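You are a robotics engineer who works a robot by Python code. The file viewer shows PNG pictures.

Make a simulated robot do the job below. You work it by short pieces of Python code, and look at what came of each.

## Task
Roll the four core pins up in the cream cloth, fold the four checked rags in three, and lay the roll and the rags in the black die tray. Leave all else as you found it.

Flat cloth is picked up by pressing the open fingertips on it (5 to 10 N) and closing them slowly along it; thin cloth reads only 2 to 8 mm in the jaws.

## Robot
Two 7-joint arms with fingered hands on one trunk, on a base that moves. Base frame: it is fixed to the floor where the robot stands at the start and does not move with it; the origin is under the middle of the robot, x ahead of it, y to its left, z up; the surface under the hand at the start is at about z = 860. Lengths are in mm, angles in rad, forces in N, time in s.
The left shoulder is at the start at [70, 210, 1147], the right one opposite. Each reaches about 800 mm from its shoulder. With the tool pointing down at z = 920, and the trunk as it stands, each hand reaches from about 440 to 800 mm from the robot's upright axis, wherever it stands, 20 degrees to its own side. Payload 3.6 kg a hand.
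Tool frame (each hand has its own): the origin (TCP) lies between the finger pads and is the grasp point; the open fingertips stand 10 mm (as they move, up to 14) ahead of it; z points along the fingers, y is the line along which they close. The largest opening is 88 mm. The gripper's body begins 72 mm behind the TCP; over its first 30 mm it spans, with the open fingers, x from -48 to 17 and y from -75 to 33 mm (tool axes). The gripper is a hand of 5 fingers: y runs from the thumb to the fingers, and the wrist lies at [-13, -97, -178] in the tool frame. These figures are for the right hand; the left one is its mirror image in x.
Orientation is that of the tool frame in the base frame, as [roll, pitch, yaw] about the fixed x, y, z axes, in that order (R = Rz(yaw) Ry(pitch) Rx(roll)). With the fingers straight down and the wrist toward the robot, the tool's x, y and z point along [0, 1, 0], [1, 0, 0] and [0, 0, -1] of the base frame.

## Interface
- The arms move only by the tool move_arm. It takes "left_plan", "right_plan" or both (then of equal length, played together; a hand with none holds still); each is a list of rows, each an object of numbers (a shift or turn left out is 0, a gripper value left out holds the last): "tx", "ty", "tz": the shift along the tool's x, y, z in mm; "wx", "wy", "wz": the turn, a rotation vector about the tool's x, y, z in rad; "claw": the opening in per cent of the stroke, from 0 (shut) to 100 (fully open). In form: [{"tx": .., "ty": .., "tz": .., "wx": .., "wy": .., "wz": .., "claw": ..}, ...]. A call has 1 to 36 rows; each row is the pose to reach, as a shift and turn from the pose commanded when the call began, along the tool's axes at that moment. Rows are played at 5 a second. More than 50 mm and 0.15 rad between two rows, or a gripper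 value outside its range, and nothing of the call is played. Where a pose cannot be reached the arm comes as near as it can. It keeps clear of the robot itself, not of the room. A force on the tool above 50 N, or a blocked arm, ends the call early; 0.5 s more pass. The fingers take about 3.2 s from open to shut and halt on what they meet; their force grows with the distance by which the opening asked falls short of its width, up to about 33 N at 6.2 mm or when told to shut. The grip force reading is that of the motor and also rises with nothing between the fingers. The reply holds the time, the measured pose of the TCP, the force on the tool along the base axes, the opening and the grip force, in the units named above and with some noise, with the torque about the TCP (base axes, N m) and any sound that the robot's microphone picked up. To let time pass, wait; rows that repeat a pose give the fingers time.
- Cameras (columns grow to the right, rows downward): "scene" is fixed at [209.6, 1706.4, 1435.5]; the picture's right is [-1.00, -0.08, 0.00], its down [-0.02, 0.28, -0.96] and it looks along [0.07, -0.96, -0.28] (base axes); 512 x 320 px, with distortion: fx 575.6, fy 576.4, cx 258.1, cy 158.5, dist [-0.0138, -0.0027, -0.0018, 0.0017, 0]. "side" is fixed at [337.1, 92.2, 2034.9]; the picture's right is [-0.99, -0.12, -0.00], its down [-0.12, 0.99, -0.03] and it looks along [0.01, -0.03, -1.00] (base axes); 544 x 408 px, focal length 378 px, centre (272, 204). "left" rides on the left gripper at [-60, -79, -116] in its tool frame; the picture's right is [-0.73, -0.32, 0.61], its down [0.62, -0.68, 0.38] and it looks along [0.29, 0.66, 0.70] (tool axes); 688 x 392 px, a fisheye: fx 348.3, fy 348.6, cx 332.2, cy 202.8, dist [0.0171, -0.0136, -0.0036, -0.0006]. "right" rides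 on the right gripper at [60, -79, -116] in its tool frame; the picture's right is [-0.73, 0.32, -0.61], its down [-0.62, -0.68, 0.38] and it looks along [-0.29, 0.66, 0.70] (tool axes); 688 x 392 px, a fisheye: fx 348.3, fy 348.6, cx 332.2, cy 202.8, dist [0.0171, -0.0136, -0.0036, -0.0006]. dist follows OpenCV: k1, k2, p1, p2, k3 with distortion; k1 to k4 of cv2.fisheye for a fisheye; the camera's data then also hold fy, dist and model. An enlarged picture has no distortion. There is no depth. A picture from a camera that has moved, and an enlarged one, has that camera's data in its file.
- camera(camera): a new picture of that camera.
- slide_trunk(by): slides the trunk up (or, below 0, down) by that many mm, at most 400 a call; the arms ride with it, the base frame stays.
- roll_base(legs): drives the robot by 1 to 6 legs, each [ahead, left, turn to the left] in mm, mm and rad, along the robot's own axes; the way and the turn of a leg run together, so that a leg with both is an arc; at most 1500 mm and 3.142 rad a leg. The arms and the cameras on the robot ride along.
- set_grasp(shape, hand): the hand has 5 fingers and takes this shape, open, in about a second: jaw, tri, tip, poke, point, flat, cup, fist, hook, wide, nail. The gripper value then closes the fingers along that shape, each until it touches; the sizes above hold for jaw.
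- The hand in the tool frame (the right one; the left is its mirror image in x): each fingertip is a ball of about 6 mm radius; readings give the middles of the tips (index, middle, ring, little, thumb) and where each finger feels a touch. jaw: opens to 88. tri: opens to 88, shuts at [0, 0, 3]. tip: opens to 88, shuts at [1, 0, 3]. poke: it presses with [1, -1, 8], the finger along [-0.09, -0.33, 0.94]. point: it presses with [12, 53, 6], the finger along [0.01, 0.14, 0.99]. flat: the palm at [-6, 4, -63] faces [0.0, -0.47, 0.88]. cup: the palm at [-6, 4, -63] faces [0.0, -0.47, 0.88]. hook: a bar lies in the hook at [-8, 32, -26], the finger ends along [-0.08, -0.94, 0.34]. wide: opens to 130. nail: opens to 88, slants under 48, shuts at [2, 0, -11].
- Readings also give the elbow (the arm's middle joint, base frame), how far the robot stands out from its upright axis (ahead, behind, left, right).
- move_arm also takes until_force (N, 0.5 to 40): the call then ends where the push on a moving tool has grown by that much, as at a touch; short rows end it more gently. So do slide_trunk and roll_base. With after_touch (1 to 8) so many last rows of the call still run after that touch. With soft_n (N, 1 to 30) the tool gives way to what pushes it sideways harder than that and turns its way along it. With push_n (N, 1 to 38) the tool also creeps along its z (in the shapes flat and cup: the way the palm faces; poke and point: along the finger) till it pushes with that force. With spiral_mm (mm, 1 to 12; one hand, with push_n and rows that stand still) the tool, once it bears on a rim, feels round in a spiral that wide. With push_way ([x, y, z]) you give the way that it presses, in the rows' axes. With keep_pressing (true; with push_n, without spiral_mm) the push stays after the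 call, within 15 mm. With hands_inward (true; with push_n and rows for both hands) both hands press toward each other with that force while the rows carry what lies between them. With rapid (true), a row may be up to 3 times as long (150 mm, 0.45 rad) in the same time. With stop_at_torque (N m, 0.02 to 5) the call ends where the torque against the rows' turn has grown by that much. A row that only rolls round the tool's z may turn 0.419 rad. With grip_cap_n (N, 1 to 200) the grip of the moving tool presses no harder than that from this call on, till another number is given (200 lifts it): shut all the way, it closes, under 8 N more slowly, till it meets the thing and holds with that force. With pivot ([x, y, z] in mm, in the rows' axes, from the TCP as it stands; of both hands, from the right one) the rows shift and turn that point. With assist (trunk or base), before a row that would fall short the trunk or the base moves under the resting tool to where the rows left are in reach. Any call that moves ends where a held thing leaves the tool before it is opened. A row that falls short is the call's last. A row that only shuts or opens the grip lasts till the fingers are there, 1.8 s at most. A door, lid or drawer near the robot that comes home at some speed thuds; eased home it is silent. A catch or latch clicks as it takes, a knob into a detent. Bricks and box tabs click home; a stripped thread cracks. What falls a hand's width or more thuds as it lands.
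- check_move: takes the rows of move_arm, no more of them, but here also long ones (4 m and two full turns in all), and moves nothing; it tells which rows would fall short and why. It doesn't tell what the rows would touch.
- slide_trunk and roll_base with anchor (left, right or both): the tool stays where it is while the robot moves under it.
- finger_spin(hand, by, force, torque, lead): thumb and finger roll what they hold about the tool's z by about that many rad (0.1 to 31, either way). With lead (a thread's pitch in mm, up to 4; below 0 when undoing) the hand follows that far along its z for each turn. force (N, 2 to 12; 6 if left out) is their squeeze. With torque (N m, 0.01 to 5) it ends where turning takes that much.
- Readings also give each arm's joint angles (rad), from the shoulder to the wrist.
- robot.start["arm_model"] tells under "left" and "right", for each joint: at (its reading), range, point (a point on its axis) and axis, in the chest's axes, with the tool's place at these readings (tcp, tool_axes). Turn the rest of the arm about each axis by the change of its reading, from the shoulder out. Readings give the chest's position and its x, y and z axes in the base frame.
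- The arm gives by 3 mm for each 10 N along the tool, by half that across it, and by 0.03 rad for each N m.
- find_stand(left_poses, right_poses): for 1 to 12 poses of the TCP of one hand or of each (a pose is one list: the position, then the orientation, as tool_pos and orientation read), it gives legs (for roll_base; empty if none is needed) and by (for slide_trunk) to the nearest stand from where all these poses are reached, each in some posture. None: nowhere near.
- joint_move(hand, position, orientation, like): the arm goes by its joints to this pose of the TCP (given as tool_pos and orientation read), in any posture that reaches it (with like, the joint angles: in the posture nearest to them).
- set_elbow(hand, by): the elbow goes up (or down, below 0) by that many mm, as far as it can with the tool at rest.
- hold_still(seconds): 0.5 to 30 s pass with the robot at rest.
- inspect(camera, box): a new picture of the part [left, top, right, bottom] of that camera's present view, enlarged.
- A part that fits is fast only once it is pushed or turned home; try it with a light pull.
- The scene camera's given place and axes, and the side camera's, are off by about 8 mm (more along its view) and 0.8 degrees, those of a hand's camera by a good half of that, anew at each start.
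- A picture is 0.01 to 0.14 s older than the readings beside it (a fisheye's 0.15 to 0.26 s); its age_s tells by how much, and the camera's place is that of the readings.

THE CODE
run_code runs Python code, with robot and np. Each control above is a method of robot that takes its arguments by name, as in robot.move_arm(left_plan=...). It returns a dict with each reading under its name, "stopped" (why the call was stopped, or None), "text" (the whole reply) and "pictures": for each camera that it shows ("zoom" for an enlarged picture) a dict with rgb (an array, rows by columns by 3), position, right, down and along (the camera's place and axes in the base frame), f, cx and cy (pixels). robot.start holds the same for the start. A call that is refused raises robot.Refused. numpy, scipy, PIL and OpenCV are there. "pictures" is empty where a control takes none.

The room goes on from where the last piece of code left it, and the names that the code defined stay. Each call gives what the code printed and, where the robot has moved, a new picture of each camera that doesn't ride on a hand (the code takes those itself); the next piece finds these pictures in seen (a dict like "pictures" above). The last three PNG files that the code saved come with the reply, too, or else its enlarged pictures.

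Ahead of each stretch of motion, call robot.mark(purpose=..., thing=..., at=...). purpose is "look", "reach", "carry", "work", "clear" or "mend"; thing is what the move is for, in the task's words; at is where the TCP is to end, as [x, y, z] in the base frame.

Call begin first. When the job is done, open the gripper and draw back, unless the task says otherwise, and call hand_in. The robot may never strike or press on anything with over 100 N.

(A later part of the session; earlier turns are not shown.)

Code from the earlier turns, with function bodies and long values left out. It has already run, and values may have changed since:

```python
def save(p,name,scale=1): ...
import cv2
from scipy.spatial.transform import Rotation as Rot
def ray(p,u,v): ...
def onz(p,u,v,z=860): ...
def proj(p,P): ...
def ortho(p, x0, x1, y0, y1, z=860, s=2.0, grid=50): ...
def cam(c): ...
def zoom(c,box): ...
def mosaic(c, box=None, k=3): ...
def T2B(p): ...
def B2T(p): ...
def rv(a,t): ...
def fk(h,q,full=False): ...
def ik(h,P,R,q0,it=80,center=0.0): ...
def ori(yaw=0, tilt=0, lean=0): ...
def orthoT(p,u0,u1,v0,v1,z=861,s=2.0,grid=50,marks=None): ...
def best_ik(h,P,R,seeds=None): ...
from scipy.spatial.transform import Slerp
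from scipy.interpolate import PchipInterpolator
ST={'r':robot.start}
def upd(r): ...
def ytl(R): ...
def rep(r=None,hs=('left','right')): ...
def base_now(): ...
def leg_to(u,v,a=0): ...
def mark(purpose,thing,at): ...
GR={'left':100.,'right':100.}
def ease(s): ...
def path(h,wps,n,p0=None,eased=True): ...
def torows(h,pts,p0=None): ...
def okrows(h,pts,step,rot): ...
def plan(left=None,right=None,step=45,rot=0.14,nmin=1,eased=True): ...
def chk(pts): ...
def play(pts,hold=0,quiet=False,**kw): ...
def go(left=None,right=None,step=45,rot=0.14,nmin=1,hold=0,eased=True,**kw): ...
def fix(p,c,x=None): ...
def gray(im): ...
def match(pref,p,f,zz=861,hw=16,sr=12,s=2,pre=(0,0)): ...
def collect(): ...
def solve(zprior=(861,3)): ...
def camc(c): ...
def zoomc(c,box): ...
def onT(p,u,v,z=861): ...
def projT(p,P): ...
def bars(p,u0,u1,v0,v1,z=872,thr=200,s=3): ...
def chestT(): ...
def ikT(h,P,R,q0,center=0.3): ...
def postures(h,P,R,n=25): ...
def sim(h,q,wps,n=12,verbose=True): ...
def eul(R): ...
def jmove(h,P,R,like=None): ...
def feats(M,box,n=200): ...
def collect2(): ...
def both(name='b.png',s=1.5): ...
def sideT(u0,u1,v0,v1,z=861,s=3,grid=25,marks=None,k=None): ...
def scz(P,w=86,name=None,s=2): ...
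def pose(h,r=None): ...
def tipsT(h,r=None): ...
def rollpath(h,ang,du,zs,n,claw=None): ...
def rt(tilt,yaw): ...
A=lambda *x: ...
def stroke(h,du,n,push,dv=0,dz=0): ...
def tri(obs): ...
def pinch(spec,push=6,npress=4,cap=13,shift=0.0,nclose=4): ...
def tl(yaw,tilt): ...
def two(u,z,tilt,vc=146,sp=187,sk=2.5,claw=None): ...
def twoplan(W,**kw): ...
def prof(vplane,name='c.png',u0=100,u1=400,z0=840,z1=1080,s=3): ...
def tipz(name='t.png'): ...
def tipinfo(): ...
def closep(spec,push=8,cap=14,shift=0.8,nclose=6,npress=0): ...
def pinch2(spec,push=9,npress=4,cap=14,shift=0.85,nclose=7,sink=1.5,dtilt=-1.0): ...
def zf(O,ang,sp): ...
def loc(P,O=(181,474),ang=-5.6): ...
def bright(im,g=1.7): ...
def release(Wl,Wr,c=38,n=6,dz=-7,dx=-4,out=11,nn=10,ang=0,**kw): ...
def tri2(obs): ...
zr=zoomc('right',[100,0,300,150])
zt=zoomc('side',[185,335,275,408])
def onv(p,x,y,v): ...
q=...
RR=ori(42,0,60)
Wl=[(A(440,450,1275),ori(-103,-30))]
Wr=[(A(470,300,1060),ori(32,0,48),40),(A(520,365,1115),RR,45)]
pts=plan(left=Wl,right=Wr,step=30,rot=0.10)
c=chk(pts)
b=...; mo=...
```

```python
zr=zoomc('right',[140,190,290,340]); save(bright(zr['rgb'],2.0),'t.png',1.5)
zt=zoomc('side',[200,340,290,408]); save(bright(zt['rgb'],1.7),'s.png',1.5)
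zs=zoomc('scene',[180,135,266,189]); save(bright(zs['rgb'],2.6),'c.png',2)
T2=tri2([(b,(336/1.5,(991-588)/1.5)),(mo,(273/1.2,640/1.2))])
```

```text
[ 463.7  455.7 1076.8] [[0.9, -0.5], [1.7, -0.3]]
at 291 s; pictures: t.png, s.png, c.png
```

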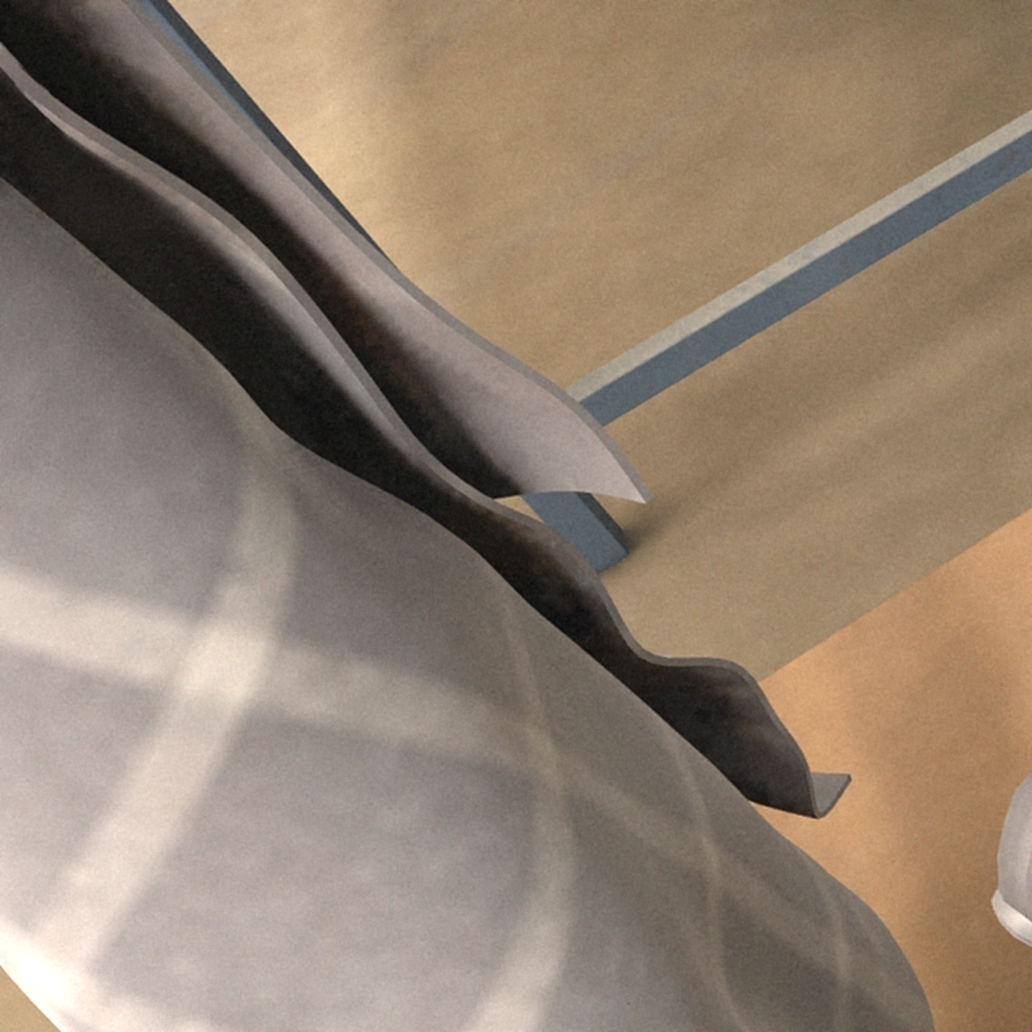

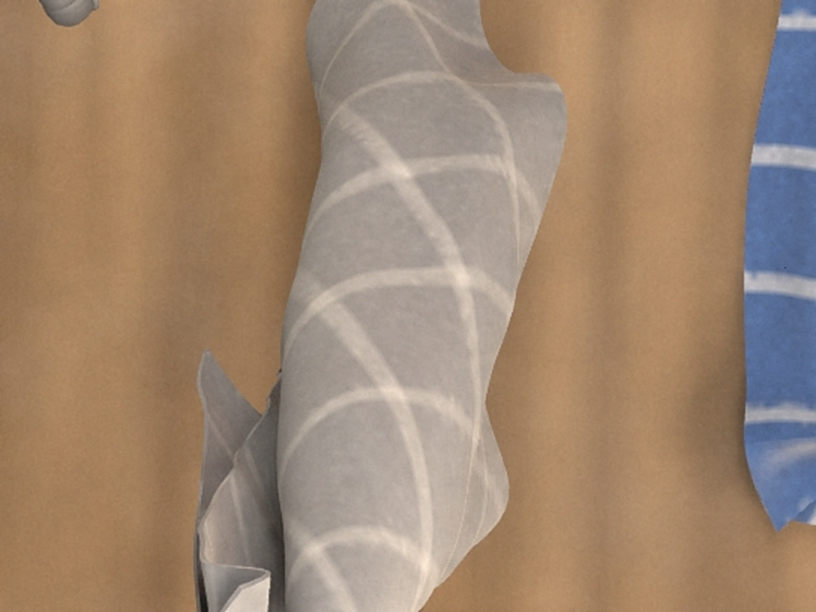

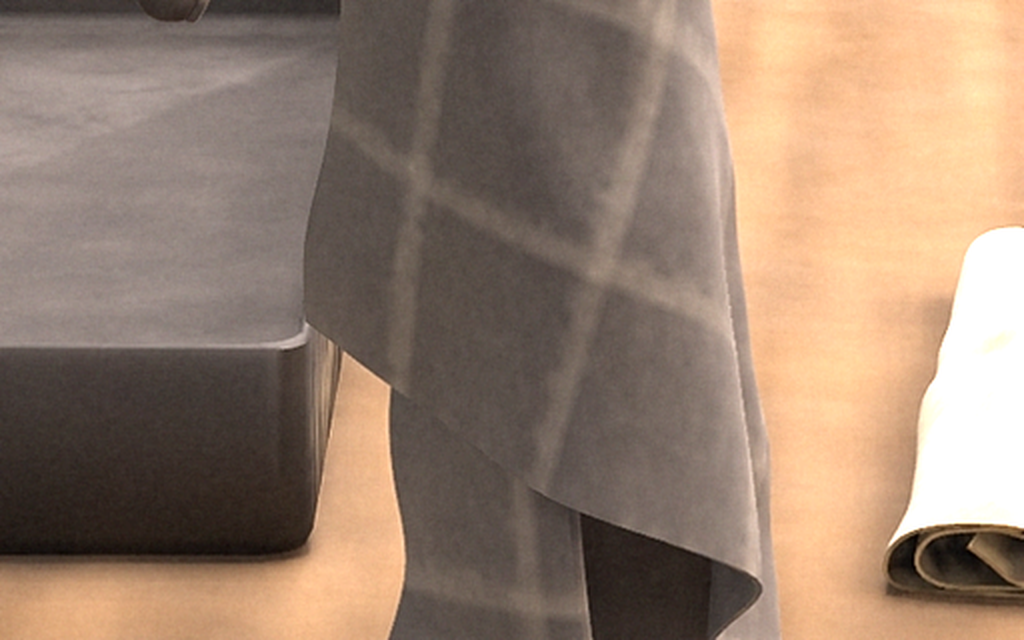

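```python
T2=tri2([(zr,(647/1.5,502/1.5)),(zt,(206/1.5,351/1.5)),(zs,(305/2,320/2))])
def curve3(pa,A_,pb,B_):
    # points of polyline A_ in picture pa matched to polyline B_ in pb
    B_=np.array(B_,float); Bd=np.concatenate([np.linspace(B_[i],B_[i+1],40) for i in range(len(B_)-1)])
    out=[]
    for x in A_:
        best=None
        for y in Bd:
            P=tri([(pa,x),(pb,y)]); e=np.linalg.norm(projT(pb,[P])[0]-y)
            if best is None or e<best[0]: best=(e,P)
        out.append(best[1]); print(np.round(best[1],1),round(best[0],1))
    return out
print('bottom edge'); curve3(zr,np.array([(590,492),(540,492),(495,498)])/1.5,zs,np.array([(305,320),(398,390),(535,488)])/2)
print('bottom edge top view'); curve3(zt,np.array([(235,385),(262,413)])/1.5,zs,np.array([(305,320),(398,390),(535,488)])/2)
print('S edge'); curve3(zr,np.array([(590,410),(400,275),(260,130)])/1.5,zs,np.array([(305,320),(304,250),(333,120),(342,0)])/2)
print('inner edge'); curve3(zr,np.array([(650,658),(560,535),(495,498),(420,450),(300,310),(200,205)])/1.5,zt,np.array([(280,372),(262,420),(232,465),(200,525),(203,565),(268,572)])/1.5)
```

```text
[ 463.6  456.6 1075.4] [[-0.4, -9.6], [0.4, -3.5], [2.1, 1.7]]
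bottom edge
[ 456.   465.7 1072.6] 0.2
[ 448.8  475.  1069.9] 0.2
[ 441.8  482.8 1067.2] 0.2
bottom edge top view
[ 455.8  468.2 1073.3] 0.2
[ 448.5  477.1 1070.6] 0.2
S edge
[ 464.3  456.2 1090. ] 0.1
[ 458.4  454.8 1119. ] 0.1
[ 456.1  461.6 1138.3] 1.6
inner edge
[ 445.6  481.  1031.6] 5.6
[ 446.8  476.  1061.4] 0.1
[ 445.5  470.2 1076.1] 0.1
[ 444.5  465.2 1091.5] 0.1
[ 446.1  462.4 1117.3] 0.2
[ 446.9  458.4 1135.7] 0.2
at 291 s; pictures: none, as the robot has not moved
```

```python
RR=ori(39,0,70); M=A(456.5,465.3,1089); PT=M-3*RR[:,2]+2*RR[:,1]
W=[(PT-55*RR[:,2]+8*RR[:,1],RR,28),(PT-26*RR[:,2],RR,24)]
pts=plan(right=W,step=18); print(len(pts['right'])); c=chk(pts)
if 'every row' in c['text']:
    mark('reach','grey checked rag: second corner',PT)
    r=play(pts,hold=1); print(tipsT('right'))
    zr=zoomc('right',[200,170,400,360]); 
    im=bright(zr['rgb'],2.0).copy()
    for P,col in ((T2,(255,0,0)),(M,(0,255,0))): cv2.circle(im,tuple(int(x) for x in projT(zr,[P])[0]),3,col,-1)
    save(im,'t.png',1.5)
    zt=zoomc('side',[200,340,290,408]); save(bright(zt['rgb'],1.7),'s.png',1.5)
    zs=zoomc('scene',[170,125,256,179]); save(bright(zs['rgb'],2.6),'c.png',2)
```

```text
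7
check: every row is in reach
right fingertips at the last pose, as now bent (base frame): [[434.0, 519.0, 1102.0], [438.0, 516.0, 1088.0], [444.0, 511.0, 1077.0], [455.0, 502.0, 1068.0], [400.0, 481.0, 1098.0]]
t 292.7 stopped: None
  right [ 474.8  445.  1098.8] ytl [39.1  0.1 70.3] F [ 0.4  0.7 -0.1] w 20.4 gf 0.0 q [1.11, 0.53, -1.22, 1.37, 2.35, -0.86, 0.06]
  | right joints allow a turn about the tool's z of: [1.571, -0.873] | stops so far: 1
[[ 483.8  459.2 1102.6]
 [ 487.9  454.8 1087.9]
 [ 492.8  449.9 1077.2]
 [ 502.9  440.6 1069.6]
 [ 462.1  435.8 1098.4]]
at 293 s; pictures: scene, side, t.png, s.png, c.png
```

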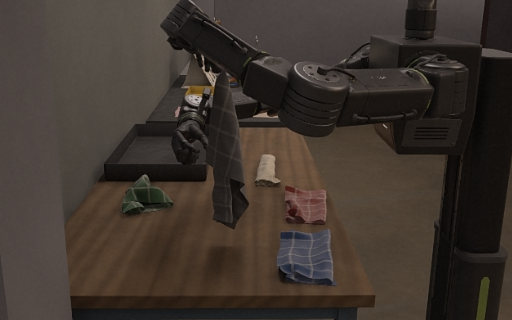

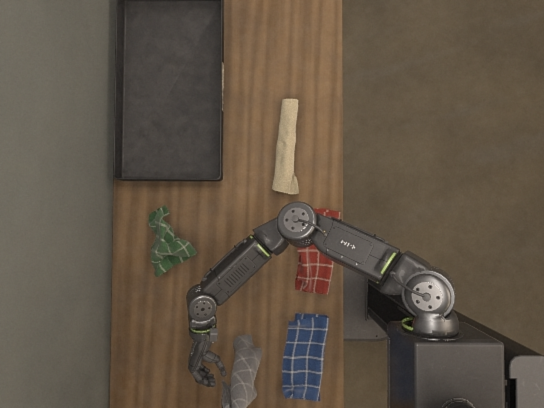

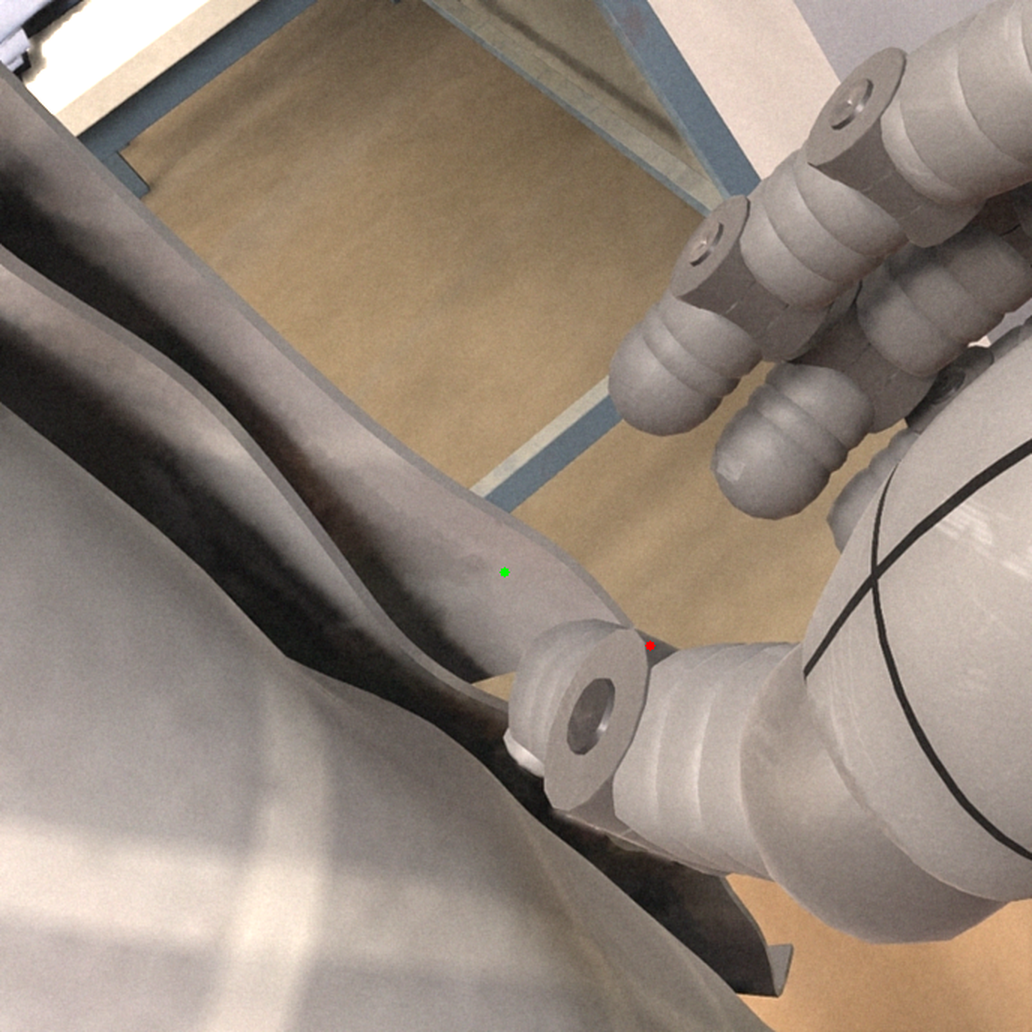

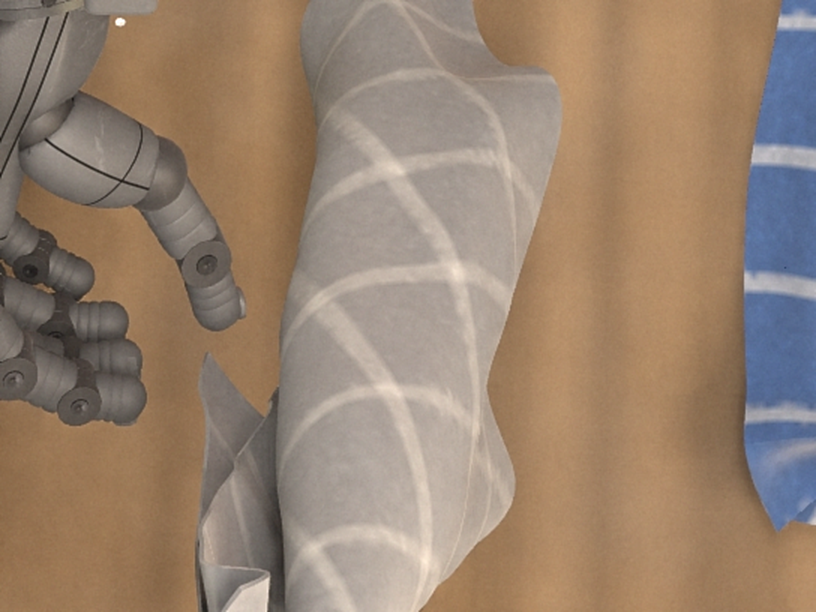

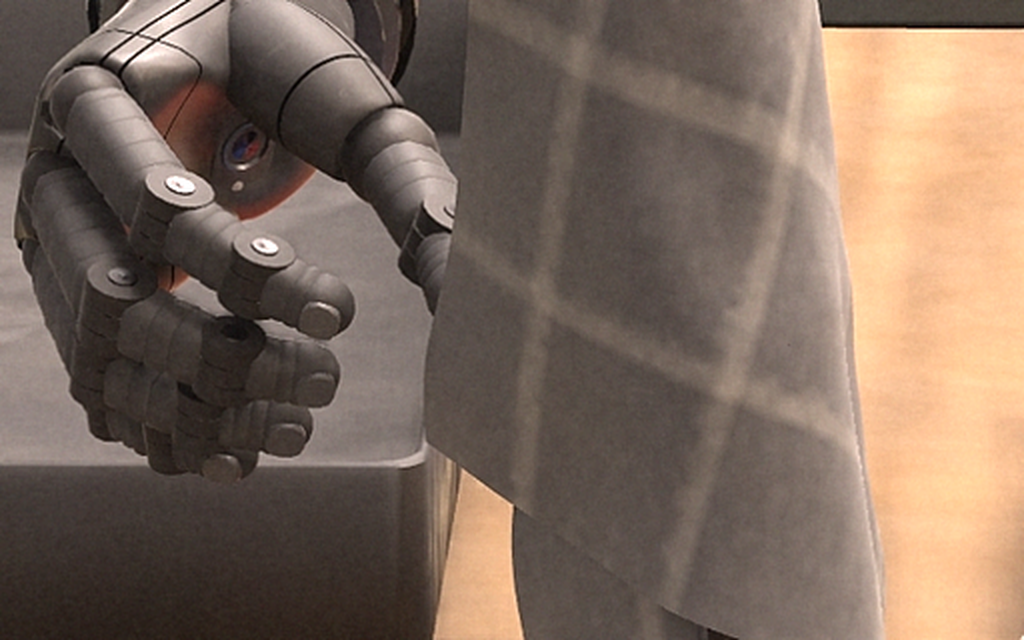

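```python
mark('reach','grey checked rag: second corner',PT)
p,_=pose('right'); PT2=PT+2*RR[:,2]+A(0,0,1)
pts={'right':[(p+(PT2-p)*s,RR,c) for s,c in ((0.3,24),(0.65,24),(0.92,24),(1,20),(1,12),(1,0))]}
r=play(pts,hold=3,grip_cap_n=14); print(tipsT('right'))
zr=zoomc('right',[200,170,400,360]); save(bright(zr['rgb'],2.0),'t.png',1.5)
zt=zoomc('side',[200,340,290,408]); save(bright(zt['rgb'],1.7),'s.png',1.5)
zs=zoomc('scene',[170,125,256,179]); save(bright(zs['rgb'],2.6),'c.png',2)
```

```text
t 296.6 stopped: None
  right [ 459.1  465.7 1090. ] ytl [39.1  0.1 69.6] F [0.  0.9 0.7] w 0.0 gf 13.4 q [1.1, 0.52, -1.24, 1.43, 2.3, -0.79, 0.1]
  | left_mean force: [-0.37, -1.22, -2.09] | right_mean force: [-0.02, 1.02, 0.67] | right joints allow a turn about the tool's z of: [1.745, -0.873] | stops so far: 1
[[ 456.3  471.4 1094.8]
 [ 459.6  466.9 1080.6]
 [ 463.1  458.2 1068.5]
 [ 472.7  449.1 1060.3]
 [ 453.9  465.8 1089.1]]
at 298 s; pictures: scene, side, t.png, s.png, c.png
```

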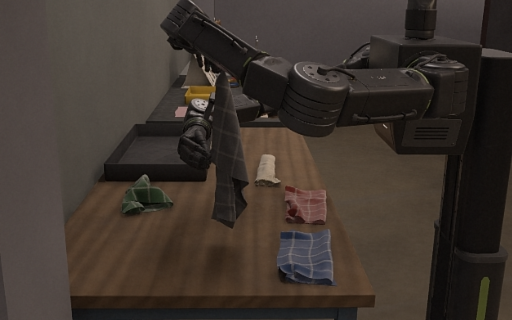

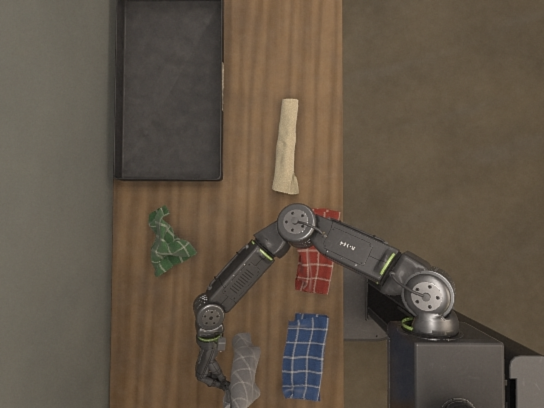

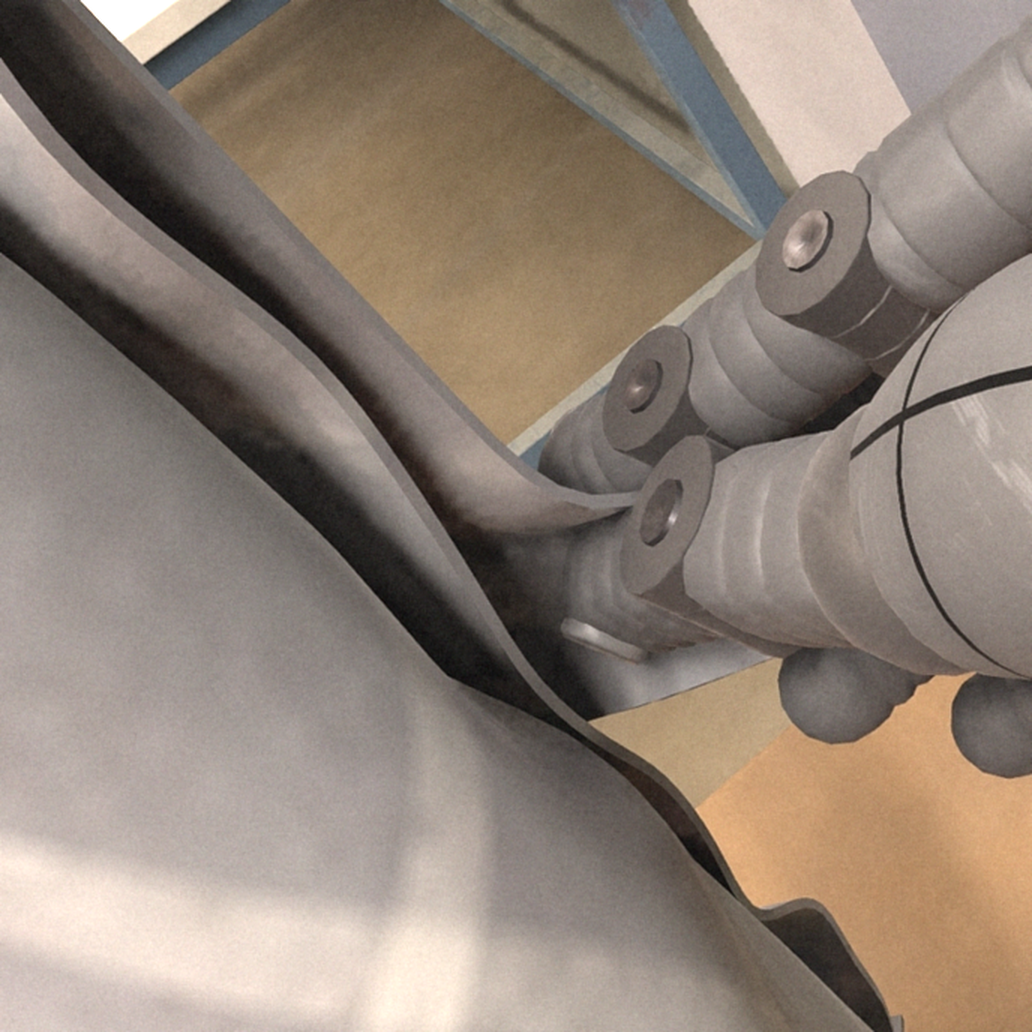

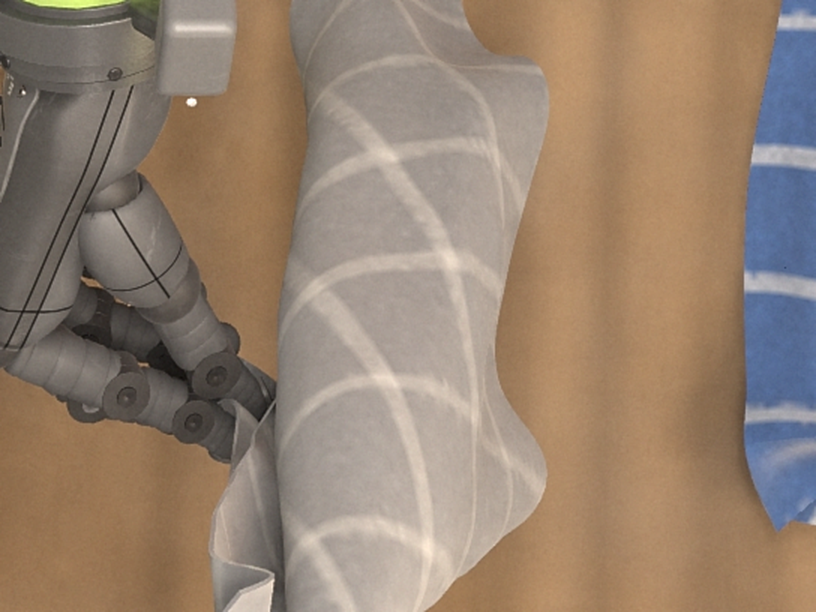

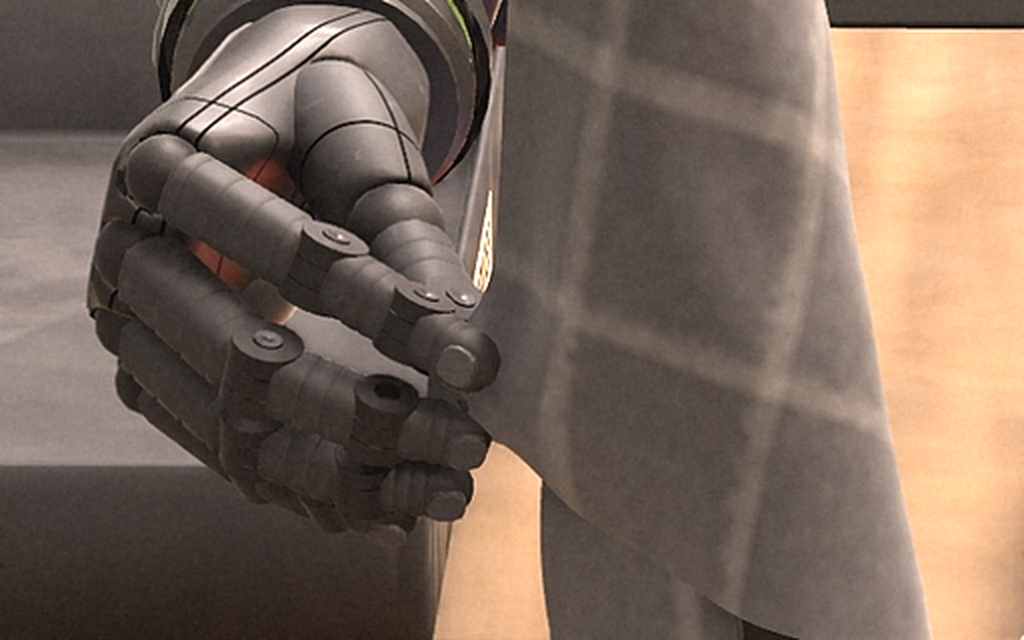

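```python
Lw=[A(440,462,1270),A(438,488,1255),A(435,510,1235),A(432,520,1222)]
rel=[A(62,-45,-165),A(58,-124,-120),A(25,-171,-55),A(3,-180,0)]
RL=[ori(-103,-28),ori(-100,-24),ori(-96,-18),ori(-93,-14)]
RRs=[ori(35,0,55),ori(24,-5,34),ori(14,-12,16),ori(8,-18,4)]
def sync(Wl,Wr,n,eased=True):
    # both hands through matching waypoints at the same times
    out={}; P={};Rs={};C={}
    for h,W in (('left',Wl),('right',Wr)):
        p,R=pose(h); P[h]=np.array([p]+[w[0] for w in W]); Rs[h]=[R]+[w[1] for w in W]
        C[h]=[GR[h]]
        for w in W: C[h].append(w[2] if len(w)>2 and w[2] is not None else C[h][-1])
    d=[max(max(np.linalg.norm(P[h][i+1]-P[h][i])/50,np.linalg.norm(Rot.from_matrix(Rs[h][i+1]@Rs[h][i].T).as_rotvec())/0.15,1e-3) for h in P) for i in range(len(Wl))]
    t=np.concatenate([[0],np.cumsum(d)]); t/=t[-1]
    for h in P:
        f=PchipInterpolator(t,P[h]); sl=Slerp(t,Rot.from_matrix(np.array(Rs[h]))); o=[]
        for k in range(1,n+1):
            s=k/n; s=min(1,0.5*s+0.5*ease(s)) if eased else s
            o.append((np.array(f(s)),sl(s).as_matrix(),float(np.interp(s,t,C[h]))))
        out[h]=o
    return out
def gaps(pts): return np.round([np.linalg.norm(a_[0]-b_[0]) for a_,b_ in zip(pts['left'],pts['right'])])
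pts=sync(list(zip(Lw,RL)),[(l+d,R) for l,d,R in zip(Lw,rel,RRs)],16)
print(gaps(pts),[okrows(h,pts[h],45,0.14) for h in pts]); c=chk(pts)
if 'every row' in c['text']:
    mark('work','grey checked rag: open it out between both hands',Lw[-1]+rel[-1])
    r=play(pts,hold=2)
    a,b=both()
    mo=fix(mosaic('scene',[160,55,275,245],5),'scene'); save(bright(mo['rgb'],2.6),'c.png',1.2)
```

```text
[184. 183. 183. 182. 180. 180. 181. 182. 182. 183. 183. 181. 180. 179. 179. 180.] [True, True]
check: every row is in reach
left fingertips at the last pose, as now bent (base frame): [[363.0, 558.0, 1221.0], [378.0, 562.0, 1222.0], [392.0, 565.0, 1223.0], [405.0, 566.0, 1233.0], [370.0, 566.0, 1224.0]]
right fingertips at the last pose, as now bent (base frame): [[393.0, 396.0, 1219.0], [396.0, 380.0, 1218.0], [396.0, 365.0, 1219.0], [399.0, 352.0, 1229.0], [389.0, 388.0, 1217.0]]
t 301.8 stopped: None
  left [ 432.9  519.9 1222.2] ytl [-93.1 -13.8   0.4] F [ 0.2 -1.7 -0.6] w 3.8 gf 14.1 q [1.63, 0.88, -1.32, 1.69, 2.27, -1.22, -0.83]
  right [ 434.5  339.1 1221.8] ytl [  7.7 -17.8   4.1] F [0.6 0.8 0.3] w 0.0 gf 14.4 q [1.99, 0.78, -1.66, 2.29, 0.98, -1.32, 1.52]
  | left_mean force: [0.22, -1.5, -0.71] | right_mean force: [0.18, 0.56, 0.0] | left joints allow a turn about the tool's z of: [0.349, -3.142] | right joints allow a turn about the tool's z of: [2.094, -2.618] | stops so far: 1
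at 305 s; pictures: scene, side, b.png, c.png
```

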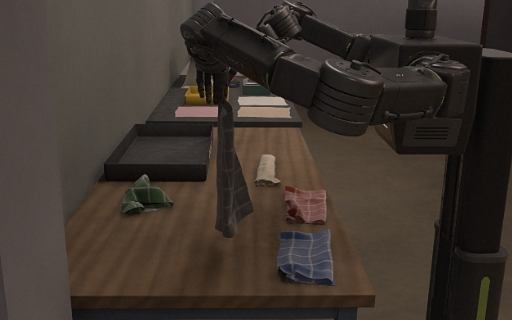

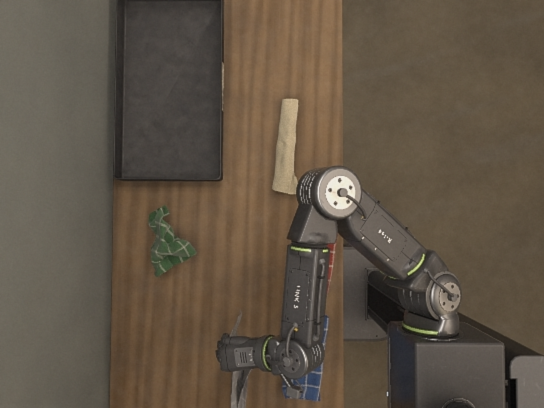

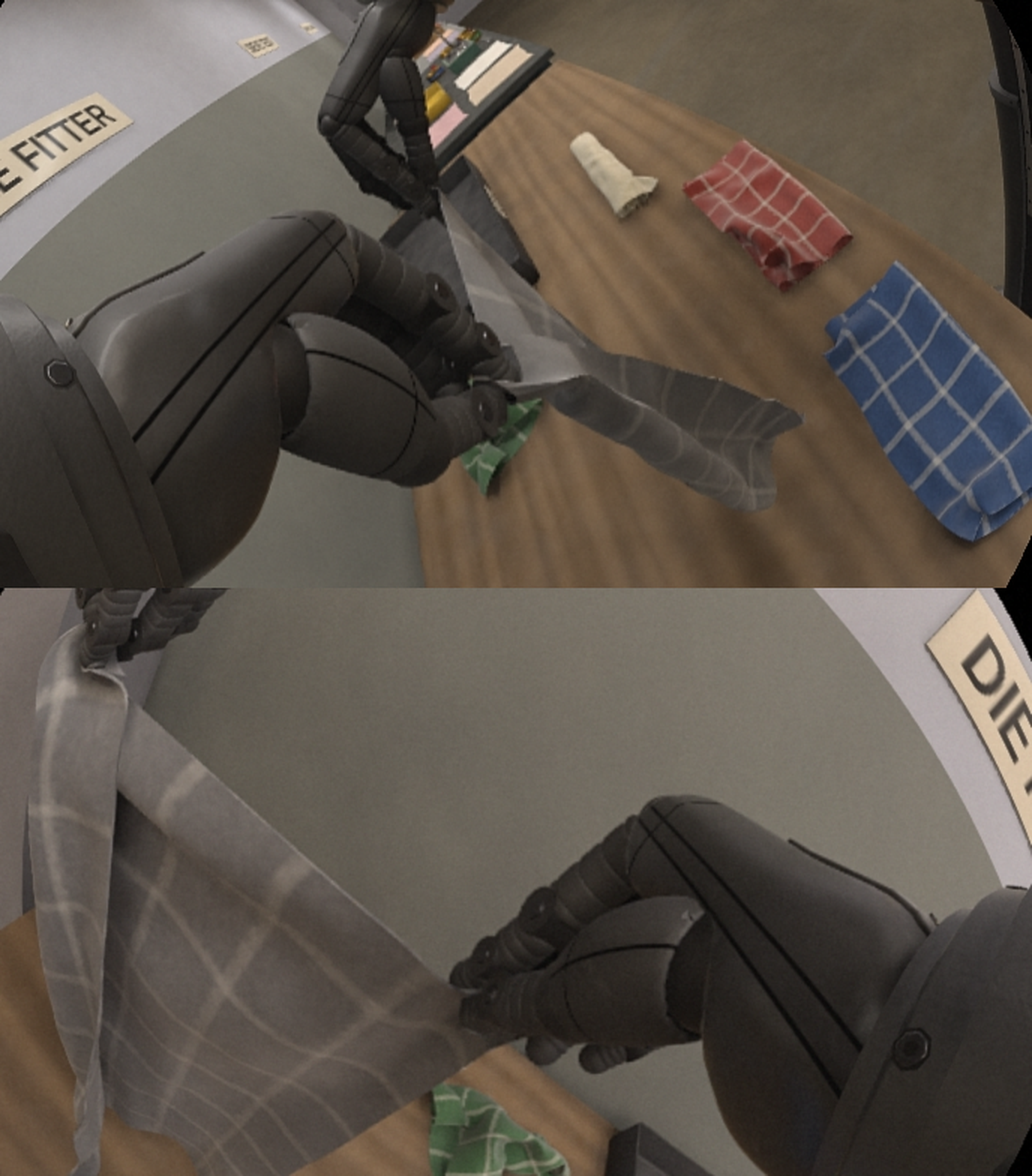

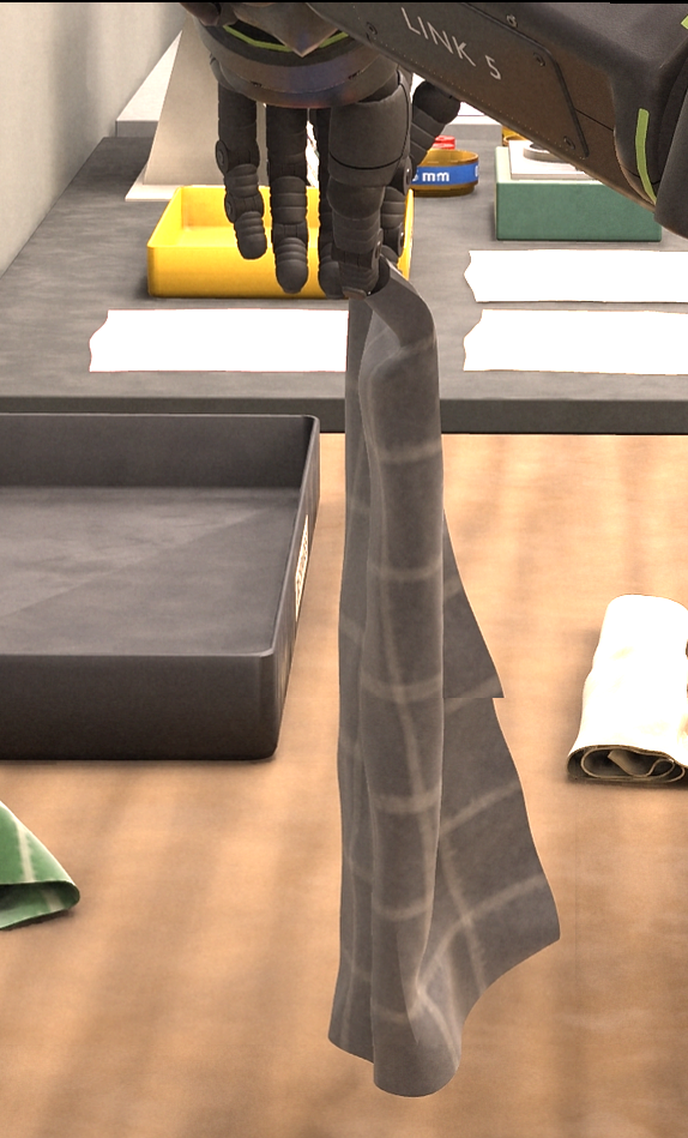

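```python
a,b=both()
zr=zoomc('right',[0,0,130,130]); zl=zoomc('left',[280,190,450,330])
save(bright(np.hstack([zr['rgb'],zl['rgb']]),1.8),'t.png',1.2)
zs=zoomc('scene',[130,80,390,243]); save(bright(zs['rgb'],2.6),'c.png',2)
```

```text
at 305 s; pictures: b.png, t.png, c.png
```

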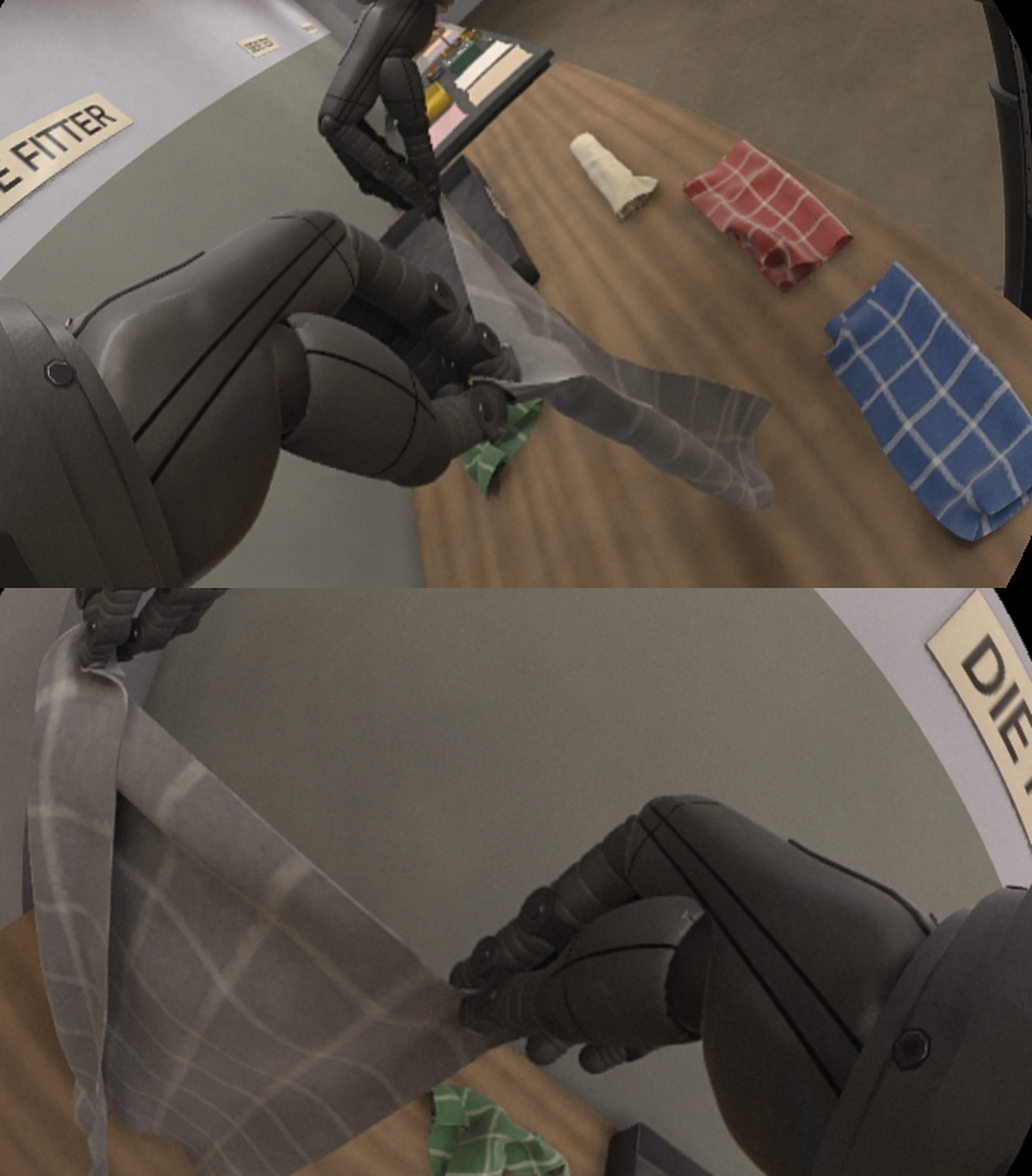

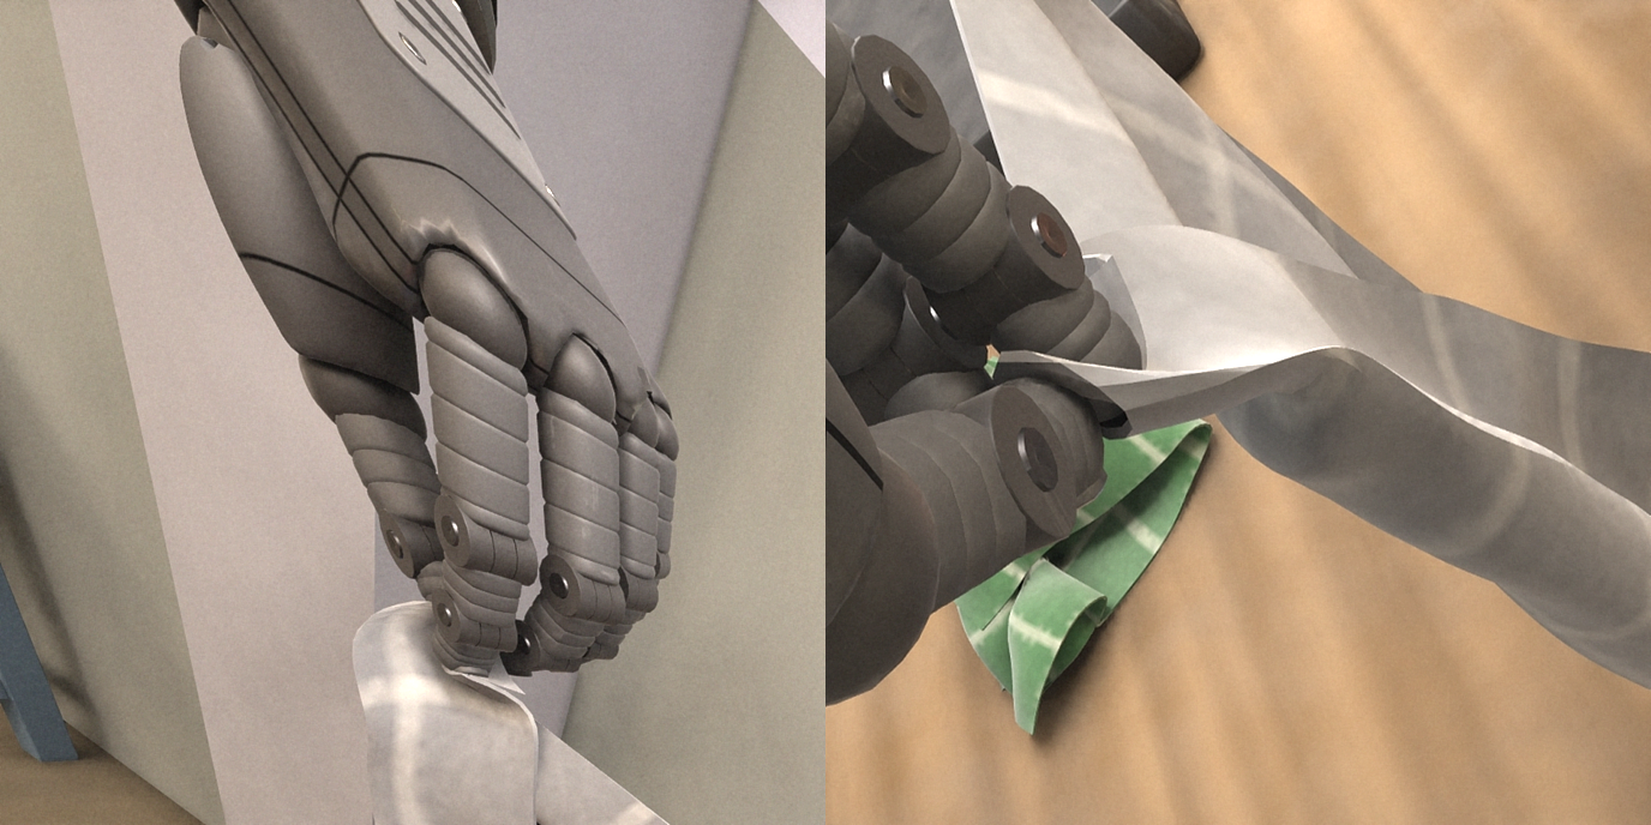

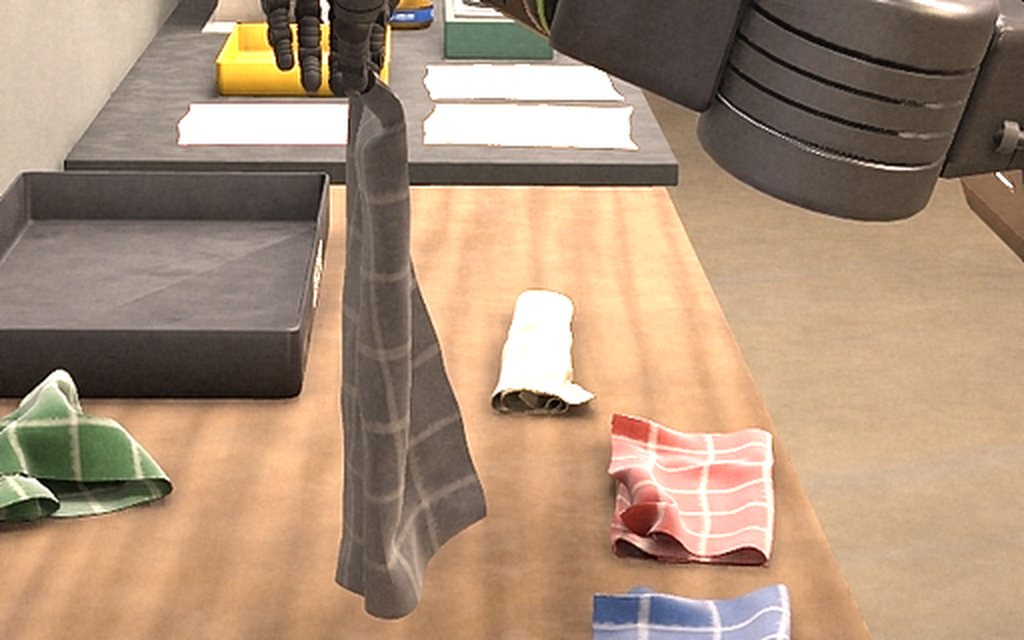

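```python
qr=np.array(ST['r']['right_joint angles']); ql=np.array(ST['r']['left_joint angles'])
print('right'); sim('right',qr,[(A(420,360,1260),ori(55,-25)),(A(410,390,1295),ori(105,-30)),(A(400,370,1295),ori(115,-35))])
print('left'); sim('left',ql,[(A(440,500,1165),ori(-75,-10,-25)),(A(430,460,1130),ori(-55,-5,-50)),(A(480,490,1090),ori(-45,0,-65)),(A(425,405,1055),ori(-45,0,-70)),(A(425,405,1055),ori(-65,0,-70)),(A(425,405,1055),ori(-80,0,-55))])
```

```text
right
   [ 420.  360. 1260.] [ 55. -25.   0.] [1.81, 0.98, -1.45, 2.15, 1.52, -0.72, 0.38] err 0.0 margin 0.21
   [ 410.  390. 1295.] [105. -30.   0.] [1.54, 0.64, -1.1, 1.57, 2.43, -1.24, -0.86] err 0.0 margin 0.18
   [ 400.  370. 1295.] [115. -35.   0.] [1.54, 0.65, -1.14, 1.48, 2.63, -1.37, -1.06] err 0.0 margin 0.04
left
   [ 440.  500. 1165.] [-75. -10. -25.] [1.58, 0.78, -1.47, 1.53, 2.37, -1.19, -0.56] err 0.0 margin 0.21
   [ 430.  460. 1130.] [-55.  -5. -50.] [1.26, 0.75, -1.25, 1.55, 2.31, -1.09, -0.13] err 0.0 margin 0.23
   [ 480.  490. 1090.] [-45.   0. -65.] [1.1, 0.66, -1.11, 1.23, 2.37, -1.21, -0.12] err 0.0 margin 0.21
   [ 425.  405. 1055.] [-45.   0. -70.] [0.86, 0.56, -1.0, 1.46, 2.18, -1.02, 0.03] err 0.0 margin 0.22
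   [ 425.  405. 1055.] [-65.   0. -70.] [1.13, 0.4, -1.3, 1.06, 2.49, -1.37, -0.29] err 0.0 margin 0.04
   [ 425.  405. 1055.] [-80.   0. -55.] [1.4, 0.29, -1.69, 0.95, 2.65, -1.41, -0.6] err 15.6 margin 0.00
at 305 s; pictures: none, as the robot has not moved
```

```python
Rw=[A(425,350,1250),A(415,372,1282),A(408,385,1297)]
rel=[A(10,163,-68),A(18,118,-130),A(22,72,-160)]
RRs=[ori(42,-24),ori(78,-28),ori(105,-30)]
RL=[ori(-85,-12,-10),ori(-70,-8,-30),ori(-55,-5,-48)]
pts=sync([(p+d,R) for p,d,R in zip(Rw,rel,RL)],list(zip(Rw,RRs)),18)
print(gaps(pts))
pl,Rl,_=pts['left'][-1]; GR0=GR['left']
tail=[(pl,Rl,c) for c in (8,16,24,30)]
GR['left']=30; tail+=path('left',[(pl+A(25,25,-2),Rl),(A(490,500,1090),ori(-47,0,-62),30)],7,p0=(pl,Rl)); GR['left']=GR0
pts['left']+=tail; pts['right']+=[pts['right'][-1]]*len(tail)
print([okrows(h,pts[h],45,0.145) for h in pts]); c=chk(pts)
if 'every row' in c['text']:
    mark('mend','grey checked rag: free the turned-in side',pts['left'][-1][0])
    r=play(pts,hold=3)
    a,b=both()
    zs=zoomc('scene',[100,50,410,244]); save(bright(zs['rgb'],2.6),'c.png',2)
```

```text
[180. 179. 179. 178. 177. 177. 177. 177. 176. 176. 176. 176. 177. 177. 177. 177. 177. 177.]
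[True, True]
check: every row is in reach
left fingertips at the last pose, as now bent (base frame): [[430.0, 544.0, 1094.0], [433.0, 552.0, 1081.0], [436.0, 559.0, 1070.0], [448.0, 569.0, 1063.0], [429.0, 553.0, 1090.0]]
right fingertips at the last pose, as now bent (base frame): [[351.0, 432.0, 1295.0], [368.0, 435.0, 1293.0], [382.0, 437.0, 1296.0], [395.0, 439.0, 1306.0], [360.0, 429.0, 1293.0]]
t 311.7 stopped: None
  left [ 488.5  500.1 1089.8] ytl [-47.2   0.2 -62.4] F [-1.9 -2.3 -0.5] w 27.8 gf 0.0 q [1.28, 0.67, -1.41, 1.16, 2.58, -1.2, -0.27]
  right [ 407.9  385.6 1297.2] ytl [105.1 -30.3  -0.3] F [ 0.4  0.1 -0.2] w 0.0 gf 14.2 q [1.63, 0.7, -1.23, 1.59, 2.54, -1.18, -0.93]
  | left_mean force: [-1.5, -2.77, -0.79] | right_mean force: [0.4, 0.17, -0.21] | left joints allow a turn about the tool's z of: [0.349, -1.571] | right joints allow a turn about the tool's z of: [3.142, -0.349] | stops so far: 1
at 314 s; pictures: scene, side, b.png, c.png
```

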